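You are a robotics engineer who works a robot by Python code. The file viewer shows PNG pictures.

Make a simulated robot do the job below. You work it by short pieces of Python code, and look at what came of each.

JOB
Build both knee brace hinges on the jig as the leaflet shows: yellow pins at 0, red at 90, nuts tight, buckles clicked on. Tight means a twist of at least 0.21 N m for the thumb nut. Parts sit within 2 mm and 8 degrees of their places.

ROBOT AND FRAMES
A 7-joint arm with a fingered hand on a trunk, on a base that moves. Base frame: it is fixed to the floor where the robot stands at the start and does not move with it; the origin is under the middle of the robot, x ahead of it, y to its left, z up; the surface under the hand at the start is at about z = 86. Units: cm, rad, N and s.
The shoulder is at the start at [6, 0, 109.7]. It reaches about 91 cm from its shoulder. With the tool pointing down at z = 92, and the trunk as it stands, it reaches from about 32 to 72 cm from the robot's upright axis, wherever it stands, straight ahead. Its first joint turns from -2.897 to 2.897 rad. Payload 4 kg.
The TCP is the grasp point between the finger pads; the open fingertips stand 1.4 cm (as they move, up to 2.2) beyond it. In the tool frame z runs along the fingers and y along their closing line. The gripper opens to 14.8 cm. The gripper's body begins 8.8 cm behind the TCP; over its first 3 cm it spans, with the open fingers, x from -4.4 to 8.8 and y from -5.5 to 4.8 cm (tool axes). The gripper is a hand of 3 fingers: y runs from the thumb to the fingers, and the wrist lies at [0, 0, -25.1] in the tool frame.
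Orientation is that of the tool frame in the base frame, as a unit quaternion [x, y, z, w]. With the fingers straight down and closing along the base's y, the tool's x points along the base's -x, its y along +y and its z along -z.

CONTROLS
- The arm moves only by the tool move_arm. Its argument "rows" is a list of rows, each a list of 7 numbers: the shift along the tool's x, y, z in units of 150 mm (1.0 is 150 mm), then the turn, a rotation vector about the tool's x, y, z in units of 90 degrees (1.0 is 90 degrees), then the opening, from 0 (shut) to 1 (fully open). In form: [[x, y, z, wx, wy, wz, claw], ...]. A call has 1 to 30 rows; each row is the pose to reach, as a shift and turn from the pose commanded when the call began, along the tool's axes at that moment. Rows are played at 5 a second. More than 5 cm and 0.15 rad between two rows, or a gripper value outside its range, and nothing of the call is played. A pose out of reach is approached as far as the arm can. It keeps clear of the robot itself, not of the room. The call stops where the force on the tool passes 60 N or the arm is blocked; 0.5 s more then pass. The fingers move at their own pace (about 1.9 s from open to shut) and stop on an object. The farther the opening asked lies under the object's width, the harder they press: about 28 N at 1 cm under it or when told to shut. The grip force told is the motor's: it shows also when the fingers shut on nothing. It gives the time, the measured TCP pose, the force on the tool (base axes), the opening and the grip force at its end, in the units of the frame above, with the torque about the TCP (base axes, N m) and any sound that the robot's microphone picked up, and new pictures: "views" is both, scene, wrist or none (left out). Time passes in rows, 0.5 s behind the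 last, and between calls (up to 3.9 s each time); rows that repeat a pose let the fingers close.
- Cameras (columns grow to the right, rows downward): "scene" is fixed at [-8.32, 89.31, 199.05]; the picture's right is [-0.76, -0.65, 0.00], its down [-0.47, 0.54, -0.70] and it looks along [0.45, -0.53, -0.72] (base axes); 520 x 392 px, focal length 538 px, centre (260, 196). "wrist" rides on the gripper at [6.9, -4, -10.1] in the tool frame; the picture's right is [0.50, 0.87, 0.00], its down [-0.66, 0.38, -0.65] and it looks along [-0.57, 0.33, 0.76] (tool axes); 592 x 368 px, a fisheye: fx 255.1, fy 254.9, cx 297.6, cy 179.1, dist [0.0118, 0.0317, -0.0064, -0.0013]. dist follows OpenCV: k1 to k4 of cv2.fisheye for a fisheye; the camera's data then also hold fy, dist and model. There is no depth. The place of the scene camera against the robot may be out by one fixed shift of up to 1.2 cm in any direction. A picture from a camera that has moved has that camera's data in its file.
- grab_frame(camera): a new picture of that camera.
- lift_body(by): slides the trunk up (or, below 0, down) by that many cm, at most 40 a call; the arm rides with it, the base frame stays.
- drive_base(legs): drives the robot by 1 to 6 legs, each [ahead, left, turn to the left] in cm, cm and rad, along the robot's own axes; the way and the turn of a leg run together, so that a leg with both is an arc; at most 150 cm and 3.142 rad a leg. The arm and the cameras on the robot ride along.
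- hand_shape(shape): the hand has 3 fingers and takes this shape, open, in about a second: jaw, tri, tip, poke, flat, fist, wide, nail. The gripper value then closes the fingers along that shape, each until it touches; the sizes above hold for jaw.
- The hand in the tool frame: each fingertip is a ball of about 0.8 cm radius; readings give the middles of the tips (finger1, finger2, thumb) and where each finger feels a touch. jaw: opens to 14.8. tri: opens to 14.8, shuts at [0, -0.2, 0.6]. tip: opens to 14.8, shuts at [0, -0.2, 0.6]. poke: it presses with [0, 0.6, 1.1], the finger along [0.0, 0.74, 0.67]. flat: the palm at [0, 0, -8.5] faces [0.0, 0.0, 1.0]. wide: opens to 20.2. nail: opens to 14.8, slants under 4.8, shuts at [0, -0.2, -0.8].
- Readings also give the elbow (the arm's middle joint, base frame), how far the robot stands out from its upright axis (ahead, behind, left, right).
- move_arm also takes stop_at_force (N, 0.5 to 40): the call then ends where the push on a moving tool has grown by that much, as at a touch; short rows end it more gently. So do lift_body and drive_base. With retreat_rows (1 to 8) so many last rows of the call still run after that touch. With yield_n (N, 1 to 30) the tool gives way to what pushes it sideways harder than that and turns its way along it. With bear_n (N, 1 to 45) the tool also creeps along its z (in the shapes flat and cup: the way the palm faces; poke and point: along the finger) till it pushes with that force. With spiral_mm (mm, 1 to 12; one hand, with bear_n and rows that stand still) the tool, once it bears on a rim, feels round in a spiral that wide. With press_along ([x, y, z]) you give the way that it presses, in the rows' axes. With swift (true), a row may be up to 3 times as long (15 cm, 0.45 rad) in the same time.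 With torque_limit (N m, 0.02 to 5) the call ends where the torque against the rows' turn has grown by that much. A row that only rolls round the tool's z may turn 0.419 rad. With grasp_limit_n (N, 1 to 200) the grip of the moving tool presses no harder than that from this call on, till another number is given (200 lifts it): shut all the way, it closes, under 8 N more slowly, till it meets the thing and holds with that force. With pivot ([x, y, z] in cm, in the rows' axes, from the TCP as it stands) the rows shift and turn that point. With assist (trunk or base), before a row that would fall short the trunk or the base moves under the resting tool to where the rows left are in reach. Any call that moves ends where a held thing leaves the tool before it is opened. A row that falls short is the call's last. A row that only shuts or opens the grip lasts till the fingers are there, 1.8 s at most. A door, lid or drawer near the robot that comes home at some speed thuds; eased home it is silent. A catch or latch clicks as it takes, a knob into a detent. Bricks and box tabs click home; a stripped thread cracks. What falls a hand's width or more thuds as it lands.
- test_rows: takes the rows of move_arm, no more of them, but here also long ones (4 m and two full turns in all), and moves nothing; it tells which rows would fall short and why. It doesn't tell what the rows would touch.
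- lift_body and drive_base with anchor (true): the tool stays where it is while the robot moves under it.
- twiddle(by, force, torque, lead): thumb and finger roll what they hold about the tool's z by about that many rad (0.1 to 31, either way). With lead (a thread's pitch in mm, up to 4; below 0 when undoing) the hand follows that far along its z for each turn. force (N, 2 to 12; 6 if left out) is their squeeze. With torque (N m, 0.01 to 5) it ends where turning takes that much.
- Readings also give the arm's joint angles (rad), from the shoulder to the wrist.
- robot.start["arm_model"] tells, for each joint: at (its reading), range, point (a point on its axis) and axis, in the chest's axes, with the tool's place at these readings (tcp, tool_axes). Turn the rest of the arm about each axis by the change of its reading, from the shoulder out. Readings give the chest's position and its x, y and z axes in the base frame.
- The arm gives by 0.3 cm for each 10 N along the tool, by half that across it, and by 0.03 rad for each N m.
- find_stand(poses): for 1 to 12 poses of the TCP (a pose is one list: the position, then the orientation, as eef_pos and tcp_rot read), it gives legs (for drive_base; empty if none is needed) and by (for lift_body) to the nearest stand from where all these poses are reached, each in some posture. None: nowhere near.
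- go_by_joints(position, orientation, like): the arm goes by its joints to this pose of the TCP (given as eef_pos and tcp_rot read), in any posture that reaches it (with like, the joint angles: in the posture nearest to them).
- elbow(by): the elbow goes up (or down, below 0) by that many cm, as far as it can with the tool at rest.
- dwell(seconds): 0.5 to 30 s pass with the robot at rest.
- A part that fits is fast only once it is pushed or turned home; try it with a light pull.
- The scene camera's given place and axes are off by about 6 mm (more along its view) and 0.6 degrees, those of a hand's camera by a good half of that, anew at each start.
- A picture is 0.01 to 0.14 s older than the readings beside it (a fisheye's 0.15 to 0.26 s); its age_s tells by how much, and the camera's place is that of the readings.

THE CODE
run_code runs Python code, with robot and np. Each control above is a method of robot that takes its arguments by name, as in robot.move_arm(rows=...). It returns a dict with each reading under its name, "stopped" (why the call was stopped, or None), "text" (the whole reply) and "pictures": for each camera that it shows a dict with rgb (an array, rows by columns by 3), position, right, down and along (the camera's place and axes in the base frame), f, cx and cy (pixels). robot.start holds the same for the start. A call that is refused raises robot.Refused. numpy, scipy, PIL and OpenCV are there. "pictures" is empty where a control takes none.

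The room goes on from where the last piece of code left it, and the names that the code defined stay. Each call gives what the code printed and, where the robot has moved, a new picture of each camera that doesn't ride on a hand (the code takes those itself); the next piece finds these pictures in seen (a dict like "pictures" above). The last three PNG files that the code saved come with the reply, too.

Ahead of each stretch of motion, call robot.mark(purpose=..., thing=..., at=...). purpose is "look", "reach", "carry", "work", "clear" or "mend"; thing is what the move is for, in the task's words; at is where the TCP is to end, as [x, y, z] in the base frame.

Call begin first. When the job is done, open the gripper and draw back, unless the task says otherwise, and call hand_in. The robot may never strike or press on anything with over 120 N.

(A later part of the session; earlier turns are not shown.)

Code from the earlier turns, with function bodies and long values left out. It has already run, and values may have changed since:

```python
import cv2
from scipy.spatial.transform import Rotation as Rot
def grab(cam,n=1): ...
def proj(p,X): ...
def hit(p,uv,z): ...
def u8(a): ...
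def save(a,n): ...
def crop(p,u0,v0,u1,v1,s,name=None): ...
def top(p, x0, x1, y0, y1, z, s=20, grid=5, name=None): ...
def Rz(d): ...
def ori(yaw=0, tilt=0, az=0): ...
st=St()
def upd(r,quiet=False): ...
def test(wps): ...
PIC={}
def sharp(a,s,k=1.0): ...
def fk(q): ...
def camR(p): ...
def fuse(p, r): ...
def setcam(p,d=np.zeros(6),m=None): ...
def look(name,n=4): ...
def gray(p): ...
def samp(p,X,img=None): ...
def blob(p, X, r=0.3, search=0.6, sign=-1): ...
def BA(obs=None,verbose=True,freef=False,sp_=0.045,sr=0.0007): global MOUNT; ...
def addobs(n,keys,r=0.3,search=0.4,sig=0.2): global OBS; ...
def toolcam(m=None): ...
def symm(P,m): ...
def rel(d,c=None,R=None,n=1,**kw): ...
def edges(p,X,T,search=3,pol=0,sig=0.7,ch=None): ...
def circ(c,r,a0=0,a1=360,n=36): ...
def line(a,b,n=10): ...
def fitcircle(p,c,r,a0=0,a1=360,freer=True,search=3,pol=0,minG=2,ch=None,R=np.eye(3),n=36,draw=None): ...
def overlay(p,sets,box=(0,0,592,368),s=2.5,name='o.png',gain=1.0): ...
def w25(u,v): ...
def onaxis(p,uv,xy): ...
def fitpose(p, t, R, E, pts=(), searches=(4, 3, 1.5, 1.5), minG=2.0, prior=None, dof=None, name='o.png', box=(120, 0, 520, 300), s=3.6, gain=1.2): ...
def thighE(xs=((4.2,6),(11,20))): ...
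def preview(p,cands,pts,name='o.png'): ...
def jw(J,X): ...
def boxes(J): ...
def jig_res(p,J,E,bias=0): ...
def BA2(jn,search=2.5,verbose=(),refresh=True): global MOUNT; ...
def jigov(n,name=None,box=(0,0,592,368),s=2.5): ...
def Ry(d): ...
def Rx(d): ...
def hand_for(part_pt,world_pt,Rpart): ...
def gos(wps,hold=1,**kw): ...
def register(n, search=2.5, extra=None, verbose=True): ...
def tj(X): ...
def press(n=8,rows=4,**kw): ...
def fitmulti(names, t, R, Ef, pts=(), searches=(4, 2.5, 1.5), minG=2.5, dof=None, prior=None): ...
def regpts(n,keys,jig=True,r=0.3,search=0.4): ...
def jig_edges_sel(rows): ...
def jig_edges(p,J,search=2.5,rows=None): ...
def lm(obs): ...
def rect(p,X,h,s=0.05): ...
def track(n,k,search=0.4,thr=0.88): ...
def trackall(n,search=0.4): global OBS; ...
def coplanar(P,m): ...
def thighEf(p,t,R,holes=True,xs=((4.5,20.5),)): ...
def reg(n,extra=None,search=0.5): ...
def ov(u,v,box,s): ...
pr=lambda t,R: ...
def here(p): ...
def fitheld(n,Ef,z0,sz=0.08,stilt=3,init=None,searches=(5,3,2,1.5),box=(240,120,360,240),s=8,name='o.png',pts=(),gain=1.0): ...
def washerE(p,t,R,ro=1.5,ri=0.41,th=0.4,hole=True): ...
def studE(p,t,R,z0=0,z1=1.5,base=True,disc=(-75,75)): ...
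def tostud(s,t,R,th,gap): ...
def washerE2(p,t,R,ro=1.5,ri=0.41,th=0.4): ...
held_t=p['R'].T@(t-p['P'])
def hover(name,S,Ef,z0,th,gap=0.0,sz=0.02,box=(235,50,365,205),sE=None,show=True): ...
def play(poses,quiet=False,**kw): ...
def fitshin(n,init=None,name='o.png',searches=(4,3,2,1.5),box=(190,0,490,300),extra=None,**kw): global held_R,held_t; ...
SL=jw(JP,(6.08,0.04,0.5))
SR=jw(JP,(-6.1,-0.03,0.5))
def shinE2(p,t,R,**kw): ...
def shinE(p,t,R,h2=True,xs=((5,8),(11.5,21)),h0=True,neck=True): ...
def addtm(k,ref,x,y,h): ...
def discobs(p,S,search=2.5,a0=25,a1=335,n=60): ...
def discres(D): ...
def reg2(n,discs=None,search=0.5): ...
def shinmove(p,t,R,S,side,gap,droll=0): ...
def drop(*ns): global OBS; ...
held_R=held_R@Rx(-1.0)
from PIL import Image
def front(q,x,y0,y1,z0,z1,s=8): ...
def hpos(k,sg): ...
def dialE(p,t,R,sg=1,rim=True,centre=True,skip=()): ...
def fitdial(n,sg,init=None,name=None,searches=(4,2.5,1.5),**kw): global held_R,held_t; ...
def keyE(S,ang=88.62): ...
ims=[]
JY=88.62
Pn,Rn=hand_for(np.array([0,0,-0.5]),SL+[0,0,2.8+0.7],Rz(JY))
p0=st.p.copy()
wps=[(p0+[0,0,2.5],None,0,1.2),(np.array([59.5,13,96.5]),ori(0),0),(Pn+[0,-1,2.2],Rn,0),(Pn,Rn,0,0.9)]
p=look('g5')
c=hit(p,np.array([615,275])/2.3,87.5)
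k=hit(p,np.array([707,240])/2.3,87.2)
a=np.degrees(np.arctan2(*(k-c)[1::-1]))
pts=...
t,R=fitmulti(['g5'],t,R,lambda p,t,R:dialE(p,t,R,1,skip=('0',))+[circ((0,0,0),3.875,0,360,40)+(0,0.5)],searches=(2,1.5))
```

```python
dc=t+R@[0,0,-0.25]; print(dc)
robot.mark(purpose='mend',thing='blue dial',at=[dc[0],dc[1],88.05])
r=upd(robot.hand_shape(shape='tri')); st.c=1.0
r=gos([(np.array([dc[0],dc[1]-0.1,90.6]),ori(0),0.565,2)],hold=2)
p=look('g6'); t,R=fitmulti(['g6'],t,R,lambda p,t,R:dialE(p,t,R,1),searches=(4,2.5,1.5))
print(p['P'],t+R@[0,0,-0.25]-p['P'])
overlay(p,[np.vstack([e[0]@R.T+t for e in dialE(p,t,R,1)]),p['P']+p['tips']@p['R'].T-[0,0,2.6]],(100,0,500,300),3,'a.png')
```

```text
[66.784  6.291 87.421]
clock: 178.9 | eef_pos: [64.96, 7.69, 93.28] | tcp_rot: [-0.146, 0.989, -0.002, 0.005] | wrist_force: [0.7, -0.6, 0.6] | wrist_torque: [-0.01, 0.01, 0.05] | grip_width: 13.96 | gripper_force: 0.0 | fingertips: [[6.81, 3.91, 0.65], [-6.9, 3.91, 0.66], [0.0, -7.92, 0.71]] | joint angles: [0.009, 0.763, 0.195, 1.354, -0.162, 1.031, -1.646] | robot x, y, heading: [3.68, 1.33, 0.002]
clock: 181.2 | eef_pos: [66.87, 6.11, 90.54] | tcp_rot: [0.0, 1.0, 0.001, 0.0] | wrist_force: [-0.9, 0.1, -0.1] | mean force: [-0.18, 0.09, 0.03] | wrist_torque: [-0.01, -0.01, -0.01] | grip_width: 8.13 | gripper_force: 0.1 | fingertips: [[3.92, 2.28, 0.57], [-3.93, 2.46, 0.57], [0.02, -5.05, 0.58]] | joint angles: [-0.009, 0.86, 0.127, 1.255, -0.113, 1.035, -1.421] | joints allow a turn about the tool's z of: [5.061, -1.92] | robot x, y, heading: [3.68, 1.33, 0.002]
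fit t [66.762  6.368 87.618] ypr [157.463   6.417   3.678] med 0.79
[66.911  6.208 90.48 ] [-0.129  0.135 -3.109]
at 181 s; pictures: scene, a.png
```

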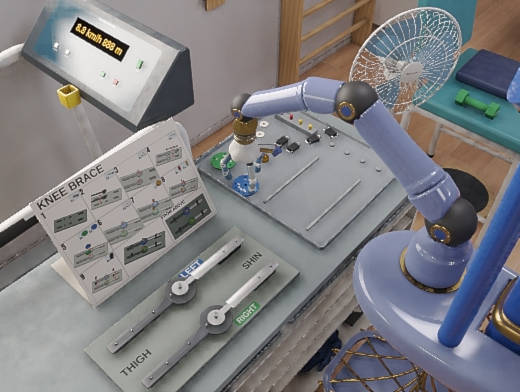

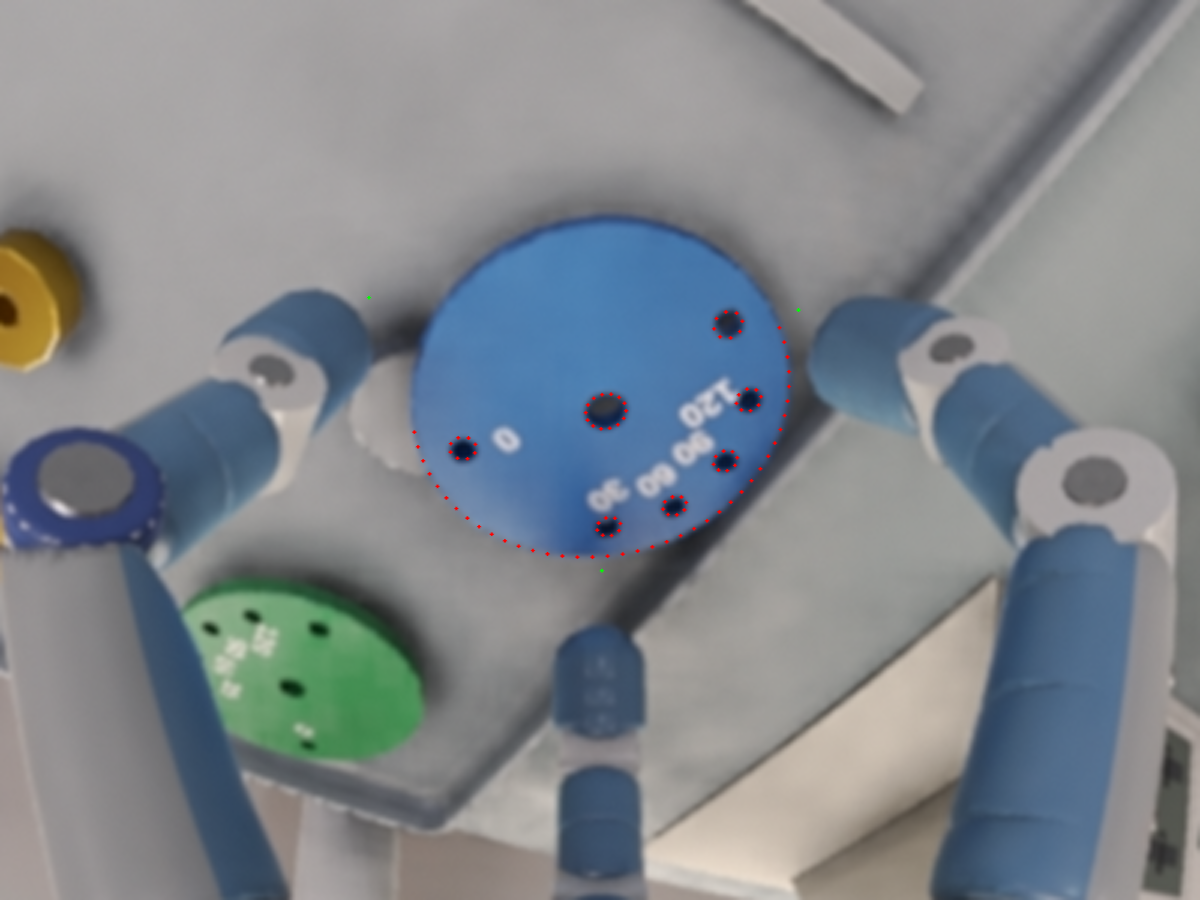

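```python
q0=st.p+[-0.1,0.03,0]
r=play([(q0+[0,0,-z],st.R,0.595) for z in (0.2,0.6,1.1,1.6,2.0,2.3,2.5,2.65,2.75)],stop_at_force=2.5)
print(r['stopped'],st.p)
p=look('g7'); t,R=fitmulti(['g7'],t,R,lambda p,t,R:dialE(p,t,R,1),searches=(4,2.5,1.5))
print(p['P'],t+R@[0,0,-0.25]-p['P'])
overlay(p,[np.vstack([e[0]@R.T+t for e in dialE(p,t,R,1)]),p['P']+p['tips']@p['R'].T],(100,0,500,300),3,'a.png')
```

```text
clock: 183.5 | eef_pos: [66.7, 6.32, 88.05] | tcp_rot: [0.0, 1.0, 0.001, 0.0] | wrist_force: [0.0, 0.1, 1.2] | wrist_torque: [0.01, 0.01, 0.01] | grip_width: 8.76 | gripper_force: 0.1 | fingertips: [[4.41, 2.65, 0.55], [-4.55, 2.61, 0.59], [-0.02, -5.26, 0.65]] | touch: [[4.62, 2.71, 1.49], [-4.71, 2.6, 1.51], -] | joint angles: [-0.009, 0.894, 0.126, 1.274, -0.119, 0.983, -1.415] | joints allow a turn about the tool's z of: [5.061, -1.92] | robot x, y, heading: [3.68, 1.33, 0.002] | stopped in row 9: the force on the tool changed by as much as was asked; the commanded pose now lies on the row's line, as far along as the tool got
stopped in row 9: the force on the tool changed by as much as was asked; the commanded pose now lies on the row's line, as far along as the tool got [66.684  6.221 88.05 ]
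fit t [66.778  6.382 87.534] ypr [157.178   6.807   3.227] med 0.61
[66.775  6.231 87.961] [ 0.024  0.127 -0.675]
at 184 s; pictures: scene, a.png
```

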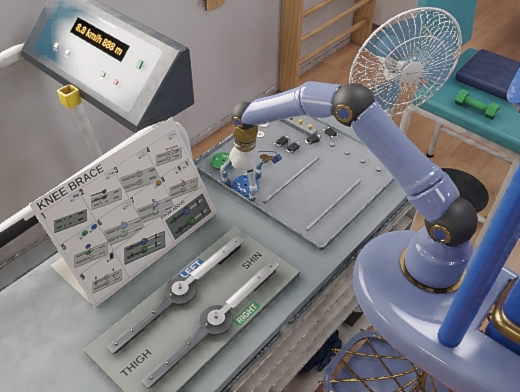

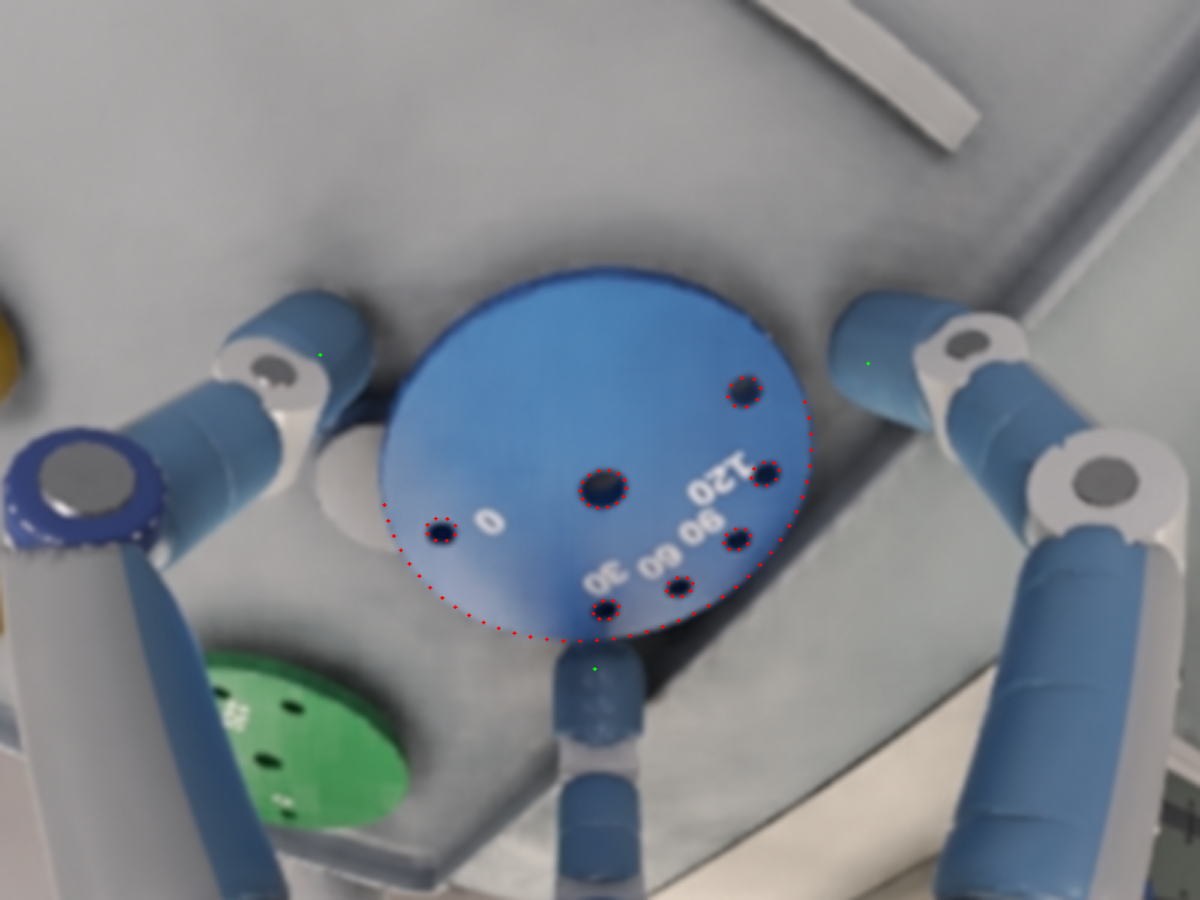

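```python
robot.mark(purpose='mend',thing='blue dial',at=[68.95,2.7,88.15])
q0=st.p.copy(); q1=np.array([68.95,2.7,88.15])
rows=[(q0+[0,0,0.1],st.R,0.595)]+[(np.r_[(q0+(q1-q0)*f)[:2],88.15],st.R,0.595-0.05*min(1,f*1.5)) for f in np.linspace(0.1,1,10)]+[(q1,st.R,0.545)]
r=play(rows,stop_at_force=5)
print(r['stopped'],st.p)
p=look('g8'); t0=p['P']+[0,0.3,-0.15]
crop(p,100,0,500,300,3,'a.png')
```

```text
clock: 186.1 | eef_pos: [69.07, 2.77, 88.14] | tcp_rot: [0.0, 1.0, 0.001, 0.0] | wrist_force: [-0.5, 0.1, 0.9] | wrist_torque: [0.01, 0.0, -0.01] | grip_width: 8.06 | gripper_force: 0.1 | fingertips: [[4.14, 2.33, 0.6], [-4.17, 2.44, 0.61], [-0.02, -4.79, 0.59]] | touch: [[3.66, 2.1, 1.01], -, -] | joint angles: [0.045, 0.96, 0.127, 1.14, -0.12, 1.052, -1.484] | joints allow a turn about the tool's z of: [5.061, -1.745] | robot x, y, heading: [3.68, 1.33, 0.002]
None [68.95  2.7  88.15]
at 186 s; pictures: scene, a.png
```

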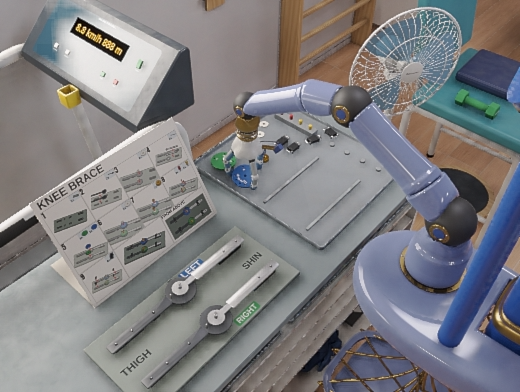

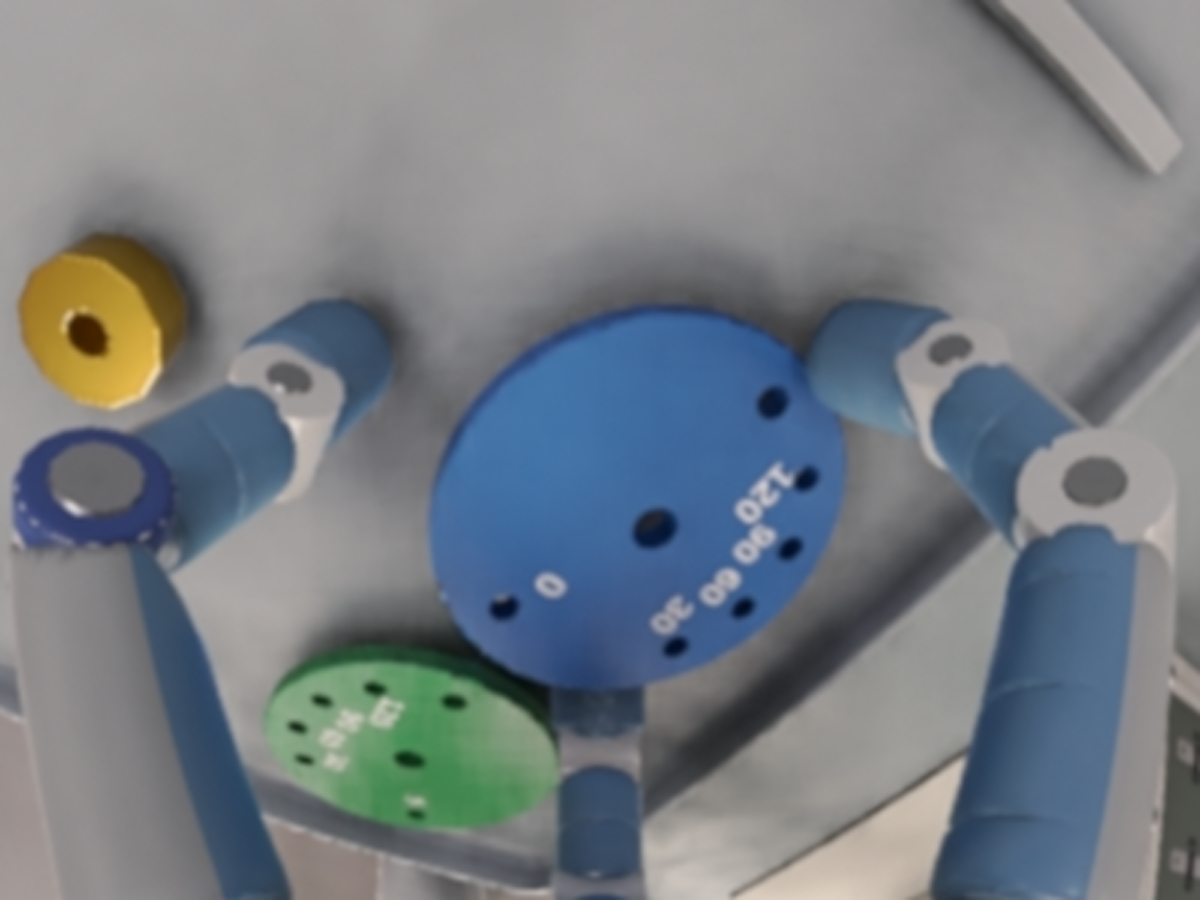

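```python
def dialpts(n,sg,uvs,z=87.8):
    p=PIC[n]; c=hit(p,uvs['c'],z); k=hit(p,uvs['key'],z); a=np.degrees(np.arctan2(*(k-c)[1::-1]))
    pts=[(n,np.zeros(3) if kk=='c' else hpos(kk,sg),np.array(uv),1.0) for kk,uv in uvs.items()]
    t,R=fitmulti([n],c,Rz(a),lambda p,t,R:[],pts,searches=(1,))
    return fitmulti([n],t,R,lambda p,t,R:dialE(p,t,R,sg),searches=(2,1.5))
f=lambda u,v:np.array([100+u/3,v/3])
t,R=dialpts('g8',1,{'c':f(654,527),'key':f(772,402),'120':f(805,478),'90':f(790,548),'60':f(742,608),'30':f(676,647),'0':f(503,607)})
print(p['P'],t+R@[0,0,-0.25]-p['P'],R[:,2],np.degrees(np.arccos(R[2,2])))
overlay(p,[np.vstack([e[0]@R.T+t for e in dialE(p,t,R,1)]),circ((68.8,3.1,87.38),1.65)[0]],(100,0,500,300),3,'a.png')
```

```text
fit t [69.006  3.971 88.22 ] ypr [167.174  16.198   6.824] med 0.08
fit t [69.021  3.961 88.182] ypr [167.301  15.167   7.367] med 0.51
[69.067  2.789 88.07 ] [ 0.011  1.127 -0.128] [-0.225  0.182  0.957] 16.823909572875394
at 186 s; pictures: a.png
```

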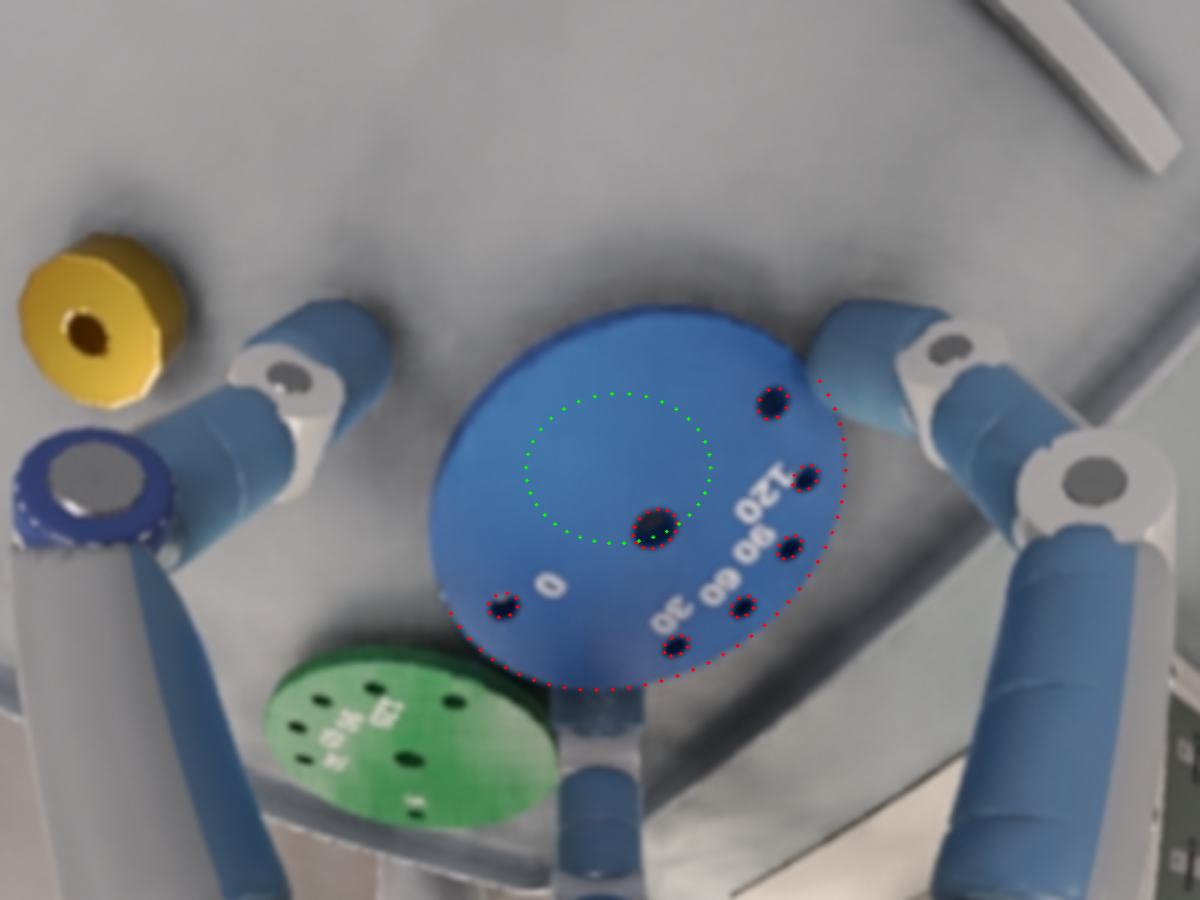

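```python
q1=np.array([68.98,3.7,88.15]); q0=st.p.copy()
r=play([(q0+(q1-q0)*f,st.R,0.6) for f in (0.2,0.5,0.8,1,1,1)])
p=look('g9')
t,R=fitmulti(['g9'],np.array([69.15,3.85,87.85]),Rz(167),lambda p,t,R:dialE(p,t,R,1),searches=(6,4,2.5,1.5))
print(p['P'],t+R@[0,0,-0.25]-p['P'],R[:,2],np.degrees(np.arccos(R[2,2])))
overlay(p,[np.vstack([e[0]@R.T+t for e in dialE(p,t,R,1)]),circ((68.8,3.1,87.38),1.65)[0]],(100,0,500,300),3,'a.png')
```

```text
clock: 187.4 | eef_pos: [69.04, 3.74, 88.18] | tcp_rot: [0.0, 1.0, 0.001, 0.0] | wrist_force: [0.4, 0.2, 1.0] | mean force: [-0.03, 0.19, -0.71] | wrist_torque: [0.01, 0.02, -0.01] | grip_width: 8.78 | gripper_force: 0.1 | fingertips: [[4.43, 2.65, 0.59], [-4.44, 2.66, 0.63], [-0.08, -5.21, 0.65]] | joint angles: [0.03, 0.958, 0.127, 1.143, -0.122, 1.049, -1.466] | joints allow a turn about the tool's z of: [5.061, -1.745] | robot x, y, heading: [3.68, 1.33, 0.002]
fit t [69.058  3.933 87.864] ypr [170.554   0.43    0.03 ] med 0.67
[69.006  3.715 88.096] [ 0.055  0.217 -0.481] [-0.007  0.002  1.   ] 0.4314324185584358
at 187 s; pictures: scene, a.png
```

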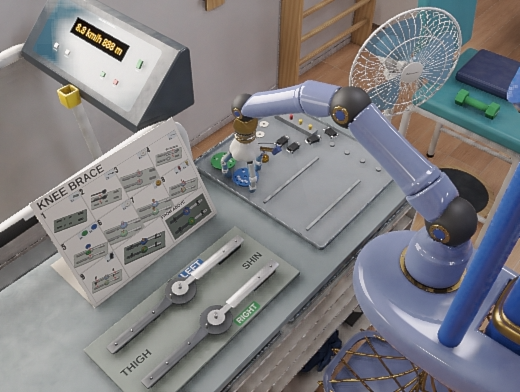

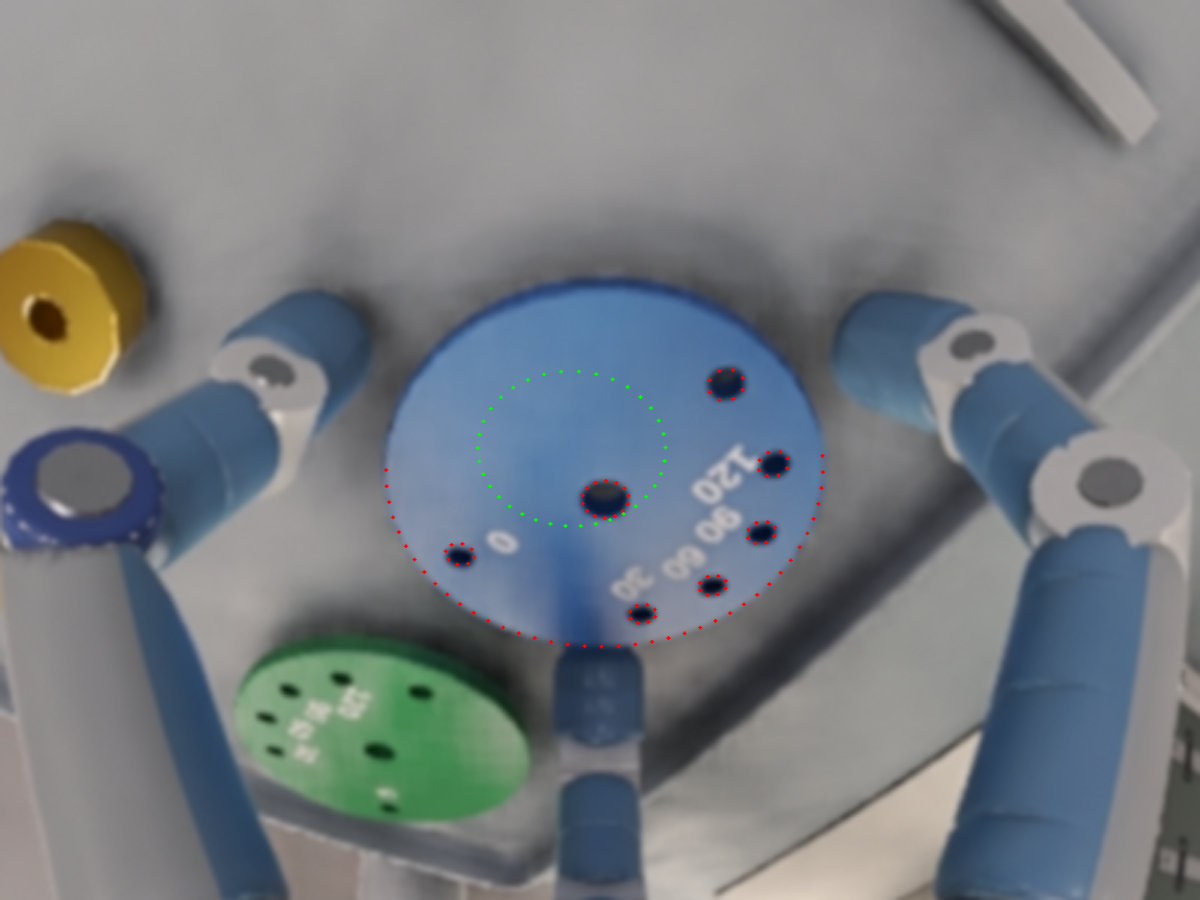

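```python
robot.mark(purpose='carry',thing='blue dial',at=[69,3.9,90.2])
q1=st.p+[0.04,0.18,0]
r=play([(q1,st.R,0.6)]+[(q1,st.R,0)]*7,grasp_limit_n=10)
p=look('g10'); t,R=fitdial('g10',1,init=(t,R))
r=play([(q1+[0,0,z],st.R,0) for z in (0.3,0.8,1.4,1.9,2.0,2.0)])
p=look('g11'); t,R=fitdial('g11',1,name='a.png')
```

```text
clock: 189.9 | eef_pos: [69.04, 3.83, 88.07] | tcp_rot: [0.0, 1.0, 0.001, 0.0] | wrist_force: [0.1, -0.2, -0.2] | mean force: [-0.1, 0.18, -0.04] | wrist_torque: [-0.01, 0.01, -0.04] | grip_width: 7.21 | gripper_force: 9.9 | fingertips: [[3.86, 2.21, 0.59], [-3.82, 2.19, 0.64], [0.06, -4.27, 0.58]] | touch: [[3.4, 1.86, 0.56], [-3.36, 1.91, 0.56], [-0.05, -3.75, 0.62]] | joint angles: [0.028, 0.962, 0.127, 1.138, -0.122, 1.052, -1.463] | joints allow a turn about the tool's z of: [5.061, -1.745] | robot x, y, heading: [3.68, 1.33, 0.002]
fit t [69.015  3.984 87.848] ypr [170.74    0.083  -0.129] med 0.63
in tool [0.05  0.131 0.159] axis [ 0.004 -0.003 -1.   ] key ang 9.22
clock: 191.2 | eef_pos: [69.11, 3.7, 90.07] | tcp_rot: [0.0, 1.0, 0.001, 0.0] | wrist_force: [-0.1, 0.1, 0.1] | wrist_torque: [0.0, 0.01, -0.03] | grip_width: 7.21 | gripper_force: 10.4 | fingertips: [[3.86, 2.21, 0.59], [-3.82, 2.19, 0.64], [0.06, -4.27, 0.58]] | touch: [[3.32, 1.85, 0.65], [-3.36, 1.88, 0.68], [0.1, -3.77, 0.6]] | joint angles: [0.028, 0.934, 0.131, 1.126, -0.12, 1.091, -1.464] | joints allow a turn about the tool's z of: [5.061, -1.745] | robot x, y, heading: [3.68, 1.33, 0.002]
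fit t [69.068  3.951 89.925] ypr [170.936  -0.043  -0.185] med 0.53
in tool [0.075 0.114 0.119] axis [ 0.001 -0.003 -1.   ] key ang 9.06
at 191 s; pictures: scene, a.png
```

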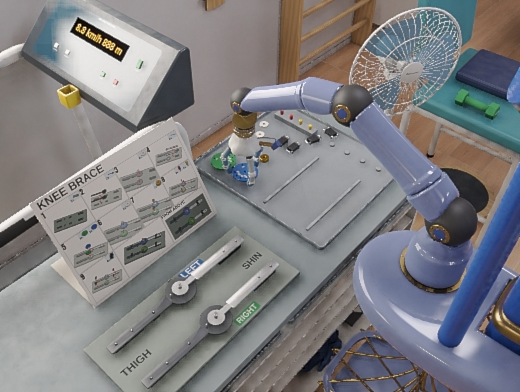

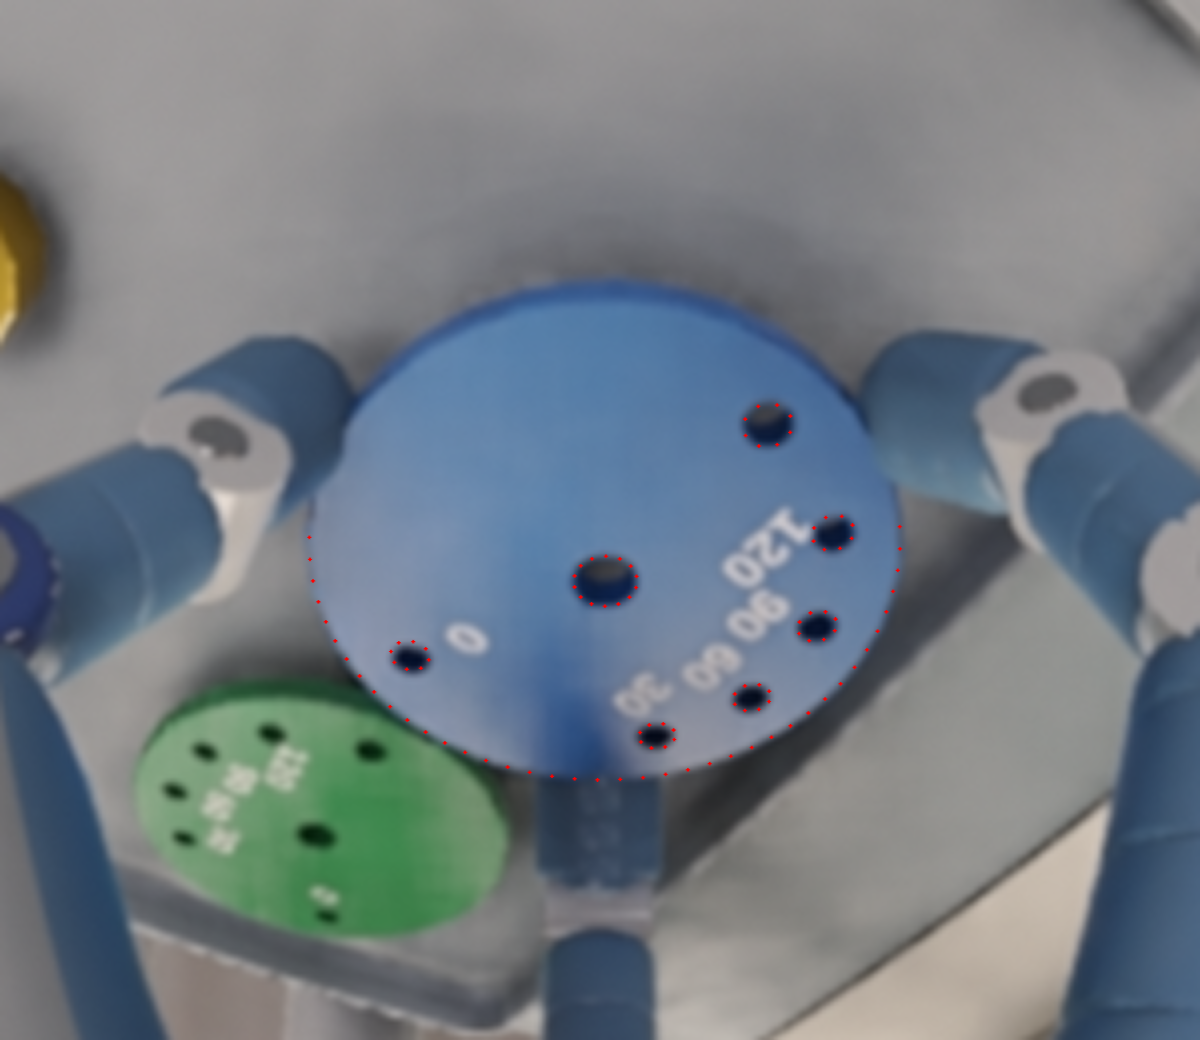

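```python
Pn,Rn=hand_for(np.array([0,0,-0.5]),SL+[0,0,2.8+0.7],Rz(JY))
robot.mark(purpose='carry',thing='blue dial',at=list(Pn))
wps=[(np.array([60,12,94.5]),ori(-20),0,2.5),(Pn+[0,-1,1.8],Rn,0,3.3),(Pn,Rn,0,0.8)]
r=gos(wps,hold=2,smooth=0.9,w=0.11)
if not r['stopped']:
    p=look('g12'); D=reg2('g12'); t,R=fitdial('g12',1)
    overlay(p,[np.vstack([e[0]@R.T+t for e in dialE(p,t,R,1)]),np.vstack([circ(SL,3.9)[0],circ(SR,3.9)[0],keyE(SR)])],(0,0,592,368),2.3,'a.png')
    print(tj(t+R@[0,0,-0.5]),tj(SL))
```

```text
clock: 193.1 | eef_pos: [61.02, 12.0, 93.95] | tcp_rot: [0.173, 0.985, 0.003, 0.001] | wrist_force: [-0.3, -0.1, 0.1] | wrist_torque: [-0.01, -0.03, -0.05] | grip_width: 4.01 | gripper_force: 0.0 | fingertips: [[2.44, 1.42, 0.6], [-2.3, 1.47, 0.56], [-0.06, -2.78, 0.67]] | joint angles: [-0.148, 0.658, 0.079, 1.511, -0.054, 0.972, -0.981] | joints allow a turn about the tool's z of: [4.712, -2.618] | robot x, y, heading: [3.69, 1.31, 0.002] | stopped in row 8: the held thing left the tool; the commanded pose is now the measured one
at 193 s; pictures: scene
```

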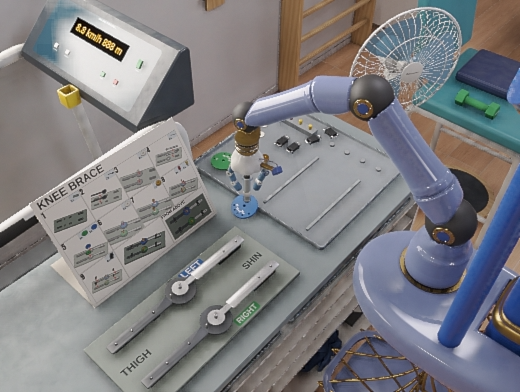

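```python
print(r['text'])
p=look('g13'); crop(p,0,0,592,368,2.3,'a.png')
sc=grab('scene',4); Image.fromarray(u8(sc['rgb'])[150:250,190:310]).resize((1080,900),Image.LANCZOS).save('b.png')
```

```text
clock: 193.1
eef_pos: [61.02, 12.0, 93.95]
tcp_rot: [0.173, 0.985, 0.003, 0.001]
wrist_force: [-0.3, -0.1, 0.1]
wrist_torque: [-0.01, -0.03, -0.05]
grip_width: 4.01
gripper_force: 0.0
shape: tri
fingertips: [[2.44, 1.42, 0.6], [-2.3, 1.47, 0.56], [-0.06, -2.78, 0.67]]
joint angles: [-0.148, 0.658, 0.079, 1.511, -0.054, 0.972, -0.981]
elbow: [32.95, 4.95, 134.1]
joints allow a turn about the tool's z of: [4.712, -2.618]
trunk travel left (down, up): [-53.3, 5.7]
robot x, y, heading: [3.69, 1.31, 0.002]
stands out: [64.0, 32.5, 33.7, 29.3]
chest position: [3.74, 1.46, 109.71]
chest axes: [[1.0, 0.0006, -0.0001], [-0.0006, 1.0, -0.0001], [0.0001, 0.0001, 1.0]]
stopped in row 8: the held thing left the tool; the commanded pose is now the measured one
at 194 s; pictures: a.png, b.png
```

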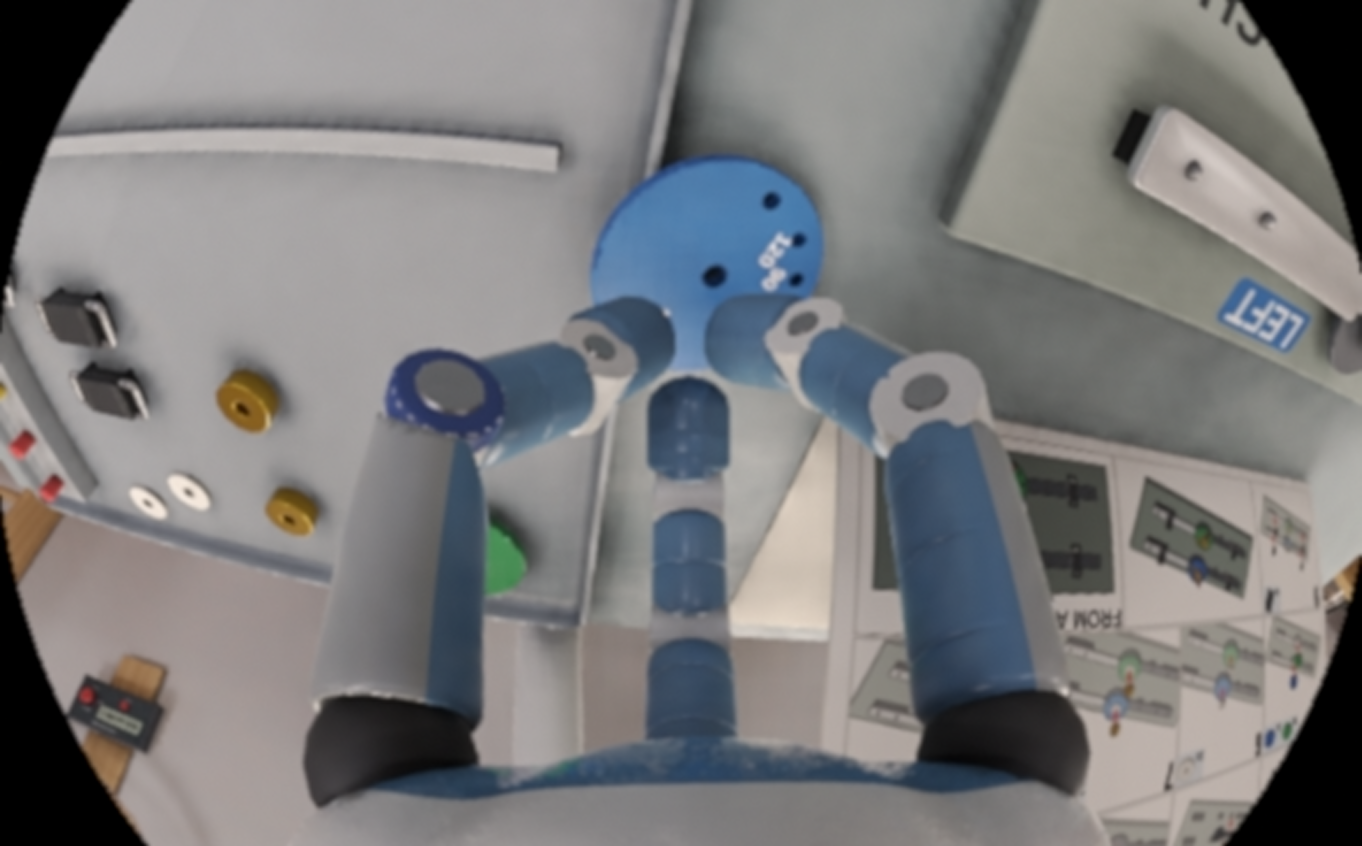

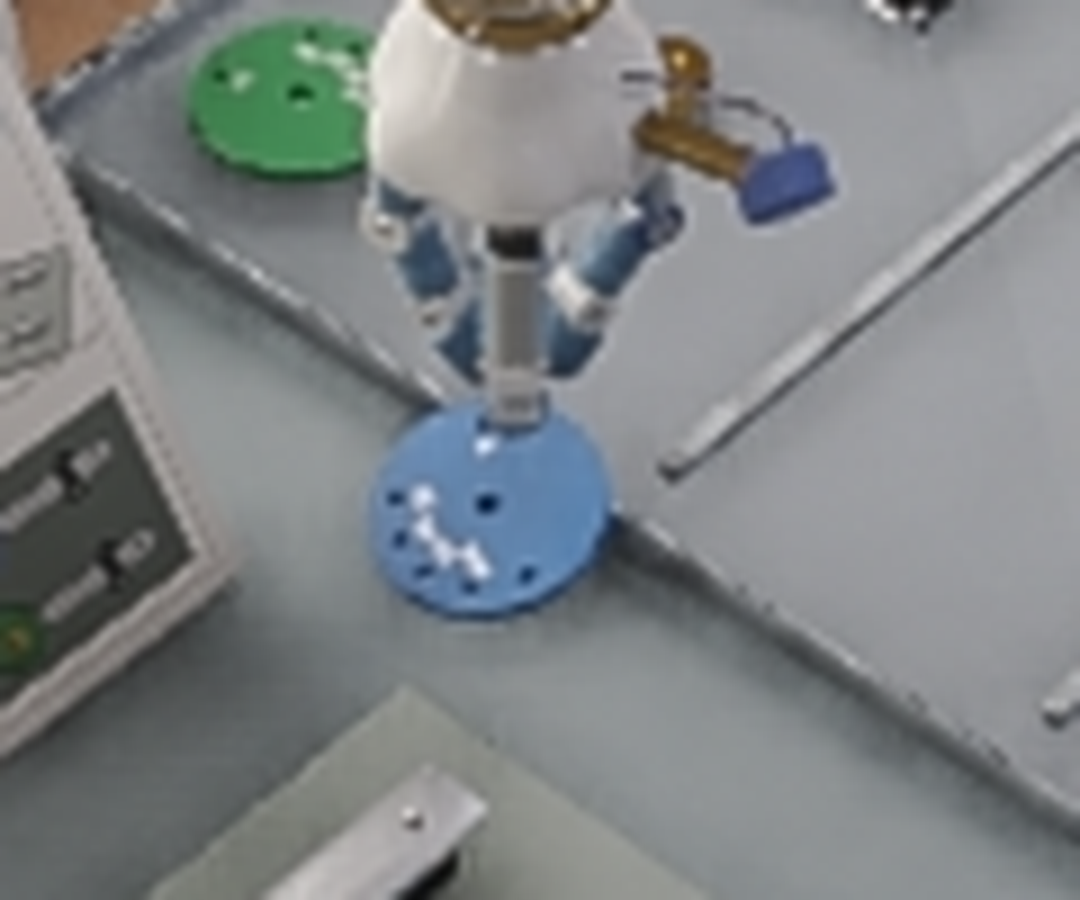

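```python
regpts('g13','n1 n2 w3 w4',r=0.3)
f=lambda u,v:np.array([u,v])/2.3
p=PIC['g13']
c=hit(p,f(714,275),87.8)
pts=[('g13',np.zeros(3),f(714,275),1.0)]+[('g13',hpos(kk,1),f(*uv),1.0) for kk,uv in [('key',(771,200)),('120',(798,240)),('90',(797,280))]]
t,R=fitmulti(['g13'],c,Rx(-18)@Rz(150),lambda p,t,R:[],pts,searches=(1,))
Ef=lambda p,t,R:dialE(p,t,R,1,rim=False,skip=('0','30','60'))+[circ((0,0,0),3.875,-70,135,40)+(0,0.4)]
t,R=fitmulti(['g13'],t,R,Ef,searches=(3,2,1.5))
print(R[:,2],np.degrees(np.arccos(R[2,2])))
X=circ((0,0,-0.5),3.875,n=72)[0]@R.T+t; print(X[X[:,2].argmin()],X[X[:,2].argmax()])
overlay(p,[np.vstack([e[0]@R.T+t for e in dialE(p,t,R,1)]+[circ((0,0,0),3.875)[0]@R.T+t])],(220,30,420,200),6,'a.png')
top(p,50,78,0,28,86.2,s=36,grid=2,name='b.png');
```

```text
reg g13 0 [ 0.046 -0.024  0.081] [-0.333 -0.287  0.417] sd [0.062 0.055 0.057] med 0.34 cmd-act [ 0.003 -0.024 -0.104]
{'n1': 0.03, 'n2': 0.31, 'w3': 0.09, 'w4': 0.5}
fit t [61.467 13.068 87.696] ypr [155.648   6.872  12.8  ] med 0.03
fit t [61.413 12.997 87.887] ypr [155.379   6.981  15.7  ] med 0.63
[0.006 0.295 0.956] 17.145991521418626
[61.614 16.547 86.268] [61.205  9.152 88.551]
at 194 s; pictures: a.png, b.png
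```

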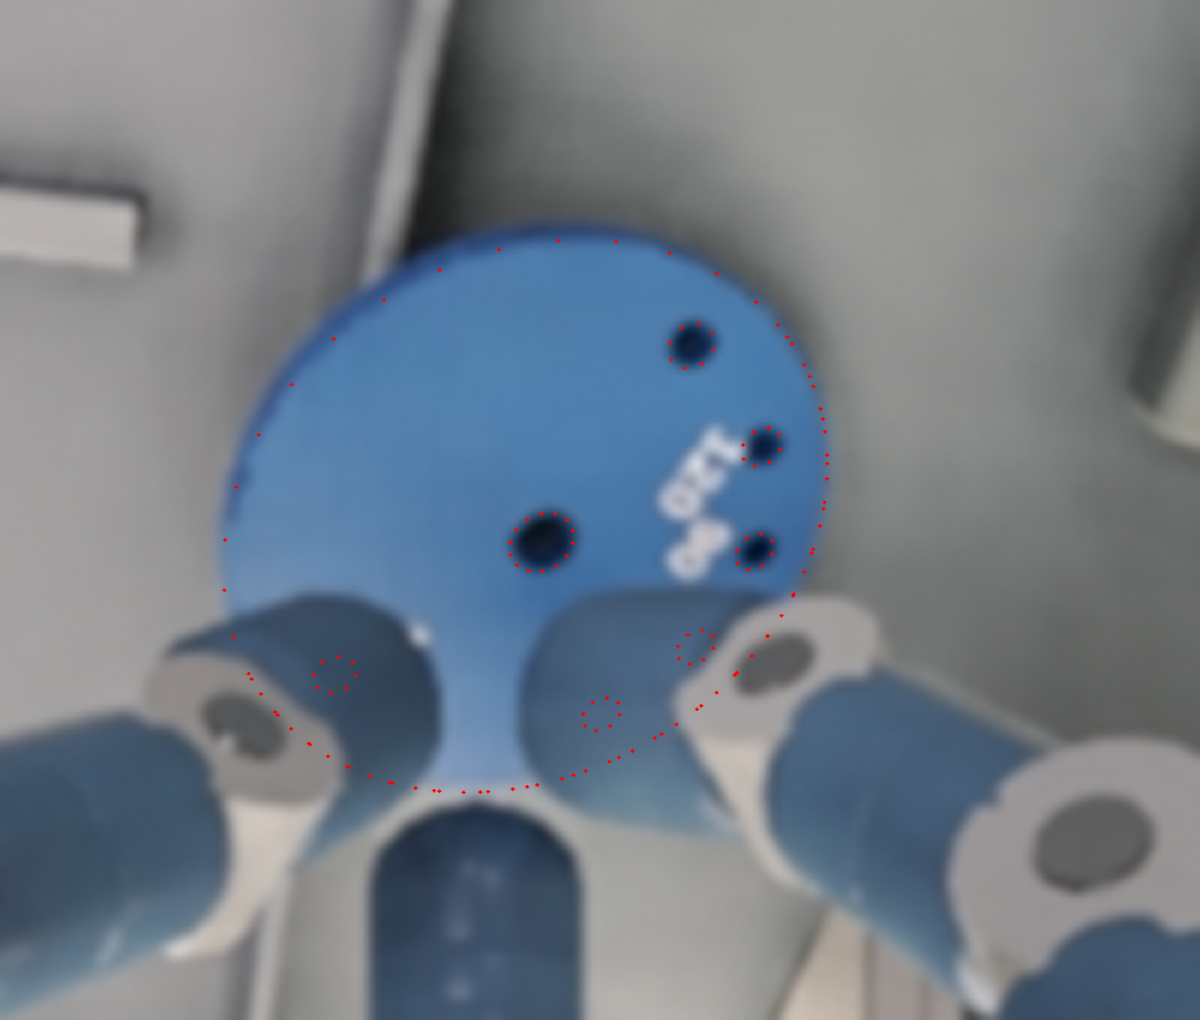

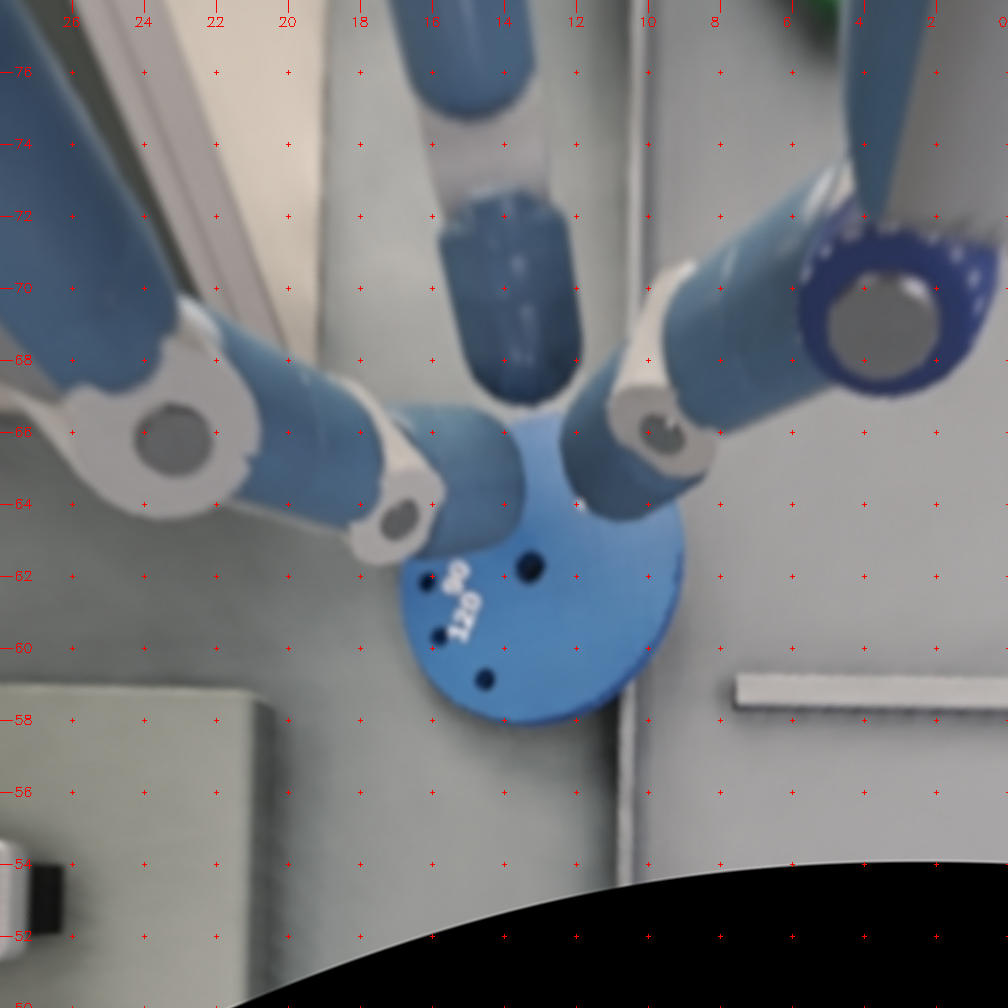

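```python
def fplane(n,ang,off,r0=-1,r1=9,z0=-6,z1=2.5,s=60):
    q=PIC[n]; e=np.array([np.cos(np.radians(ang)),np.sin(np.radians(ang)),0]); l=np.array([-e[1],e[0],0])
    rr=r0+np.arange(int((r1-r0)*s))/s; zz=z0+np.arange(int((z1-z0)*s))/s
    A,Z=np.meshgrid(rr,zz); X=A[...,None]*e+off*l+Z[...,None]*np.array([0,0,1.])
    uv=proj(q,X@q['R'].T+q['P']).astype(np.float32)
    a=u8(cv2.remap(q['rgb'].astype(np.float32),uv[...,0],uv[...,1],cv2.INTER_CUBIC)).copy()
    for x in range(int(r0),int(r1)+1):
        for z in range(int(z0),int(z1)+1): cv2.drawMarker(a,(int((x-r0)*s),int((z-z0)*s)),(255,0,0) if (x%5 and z) else (255,255,0),cv2.MARKER_CROSS,5,1)
    i={30:0,150:1,270:2}[ang]; tp=q['tips'][i]; cv2.circle(a,(int((tp@e-r0)*s),int((tp[2]-z0)*s)),int(0.8*s),(0,255,0),1)
    return a
save(np.vstack([np.hstack([fplane('g11',30,-0.8),fplane('g11',270,0.8)]),np.hstack([fplane('g11',30,0),fplane('g11',270,0)])]),'a.png')
save(np.vstack([np.hstack([fplane('g5',30,-0.8),fplane('g13',30,-0.8)]),np.hstack([fplane('g5',30,0),fplane('g13',30,0)])]),'b.png')
```

```text
at 194 s; pictures: a.png, b.png
```

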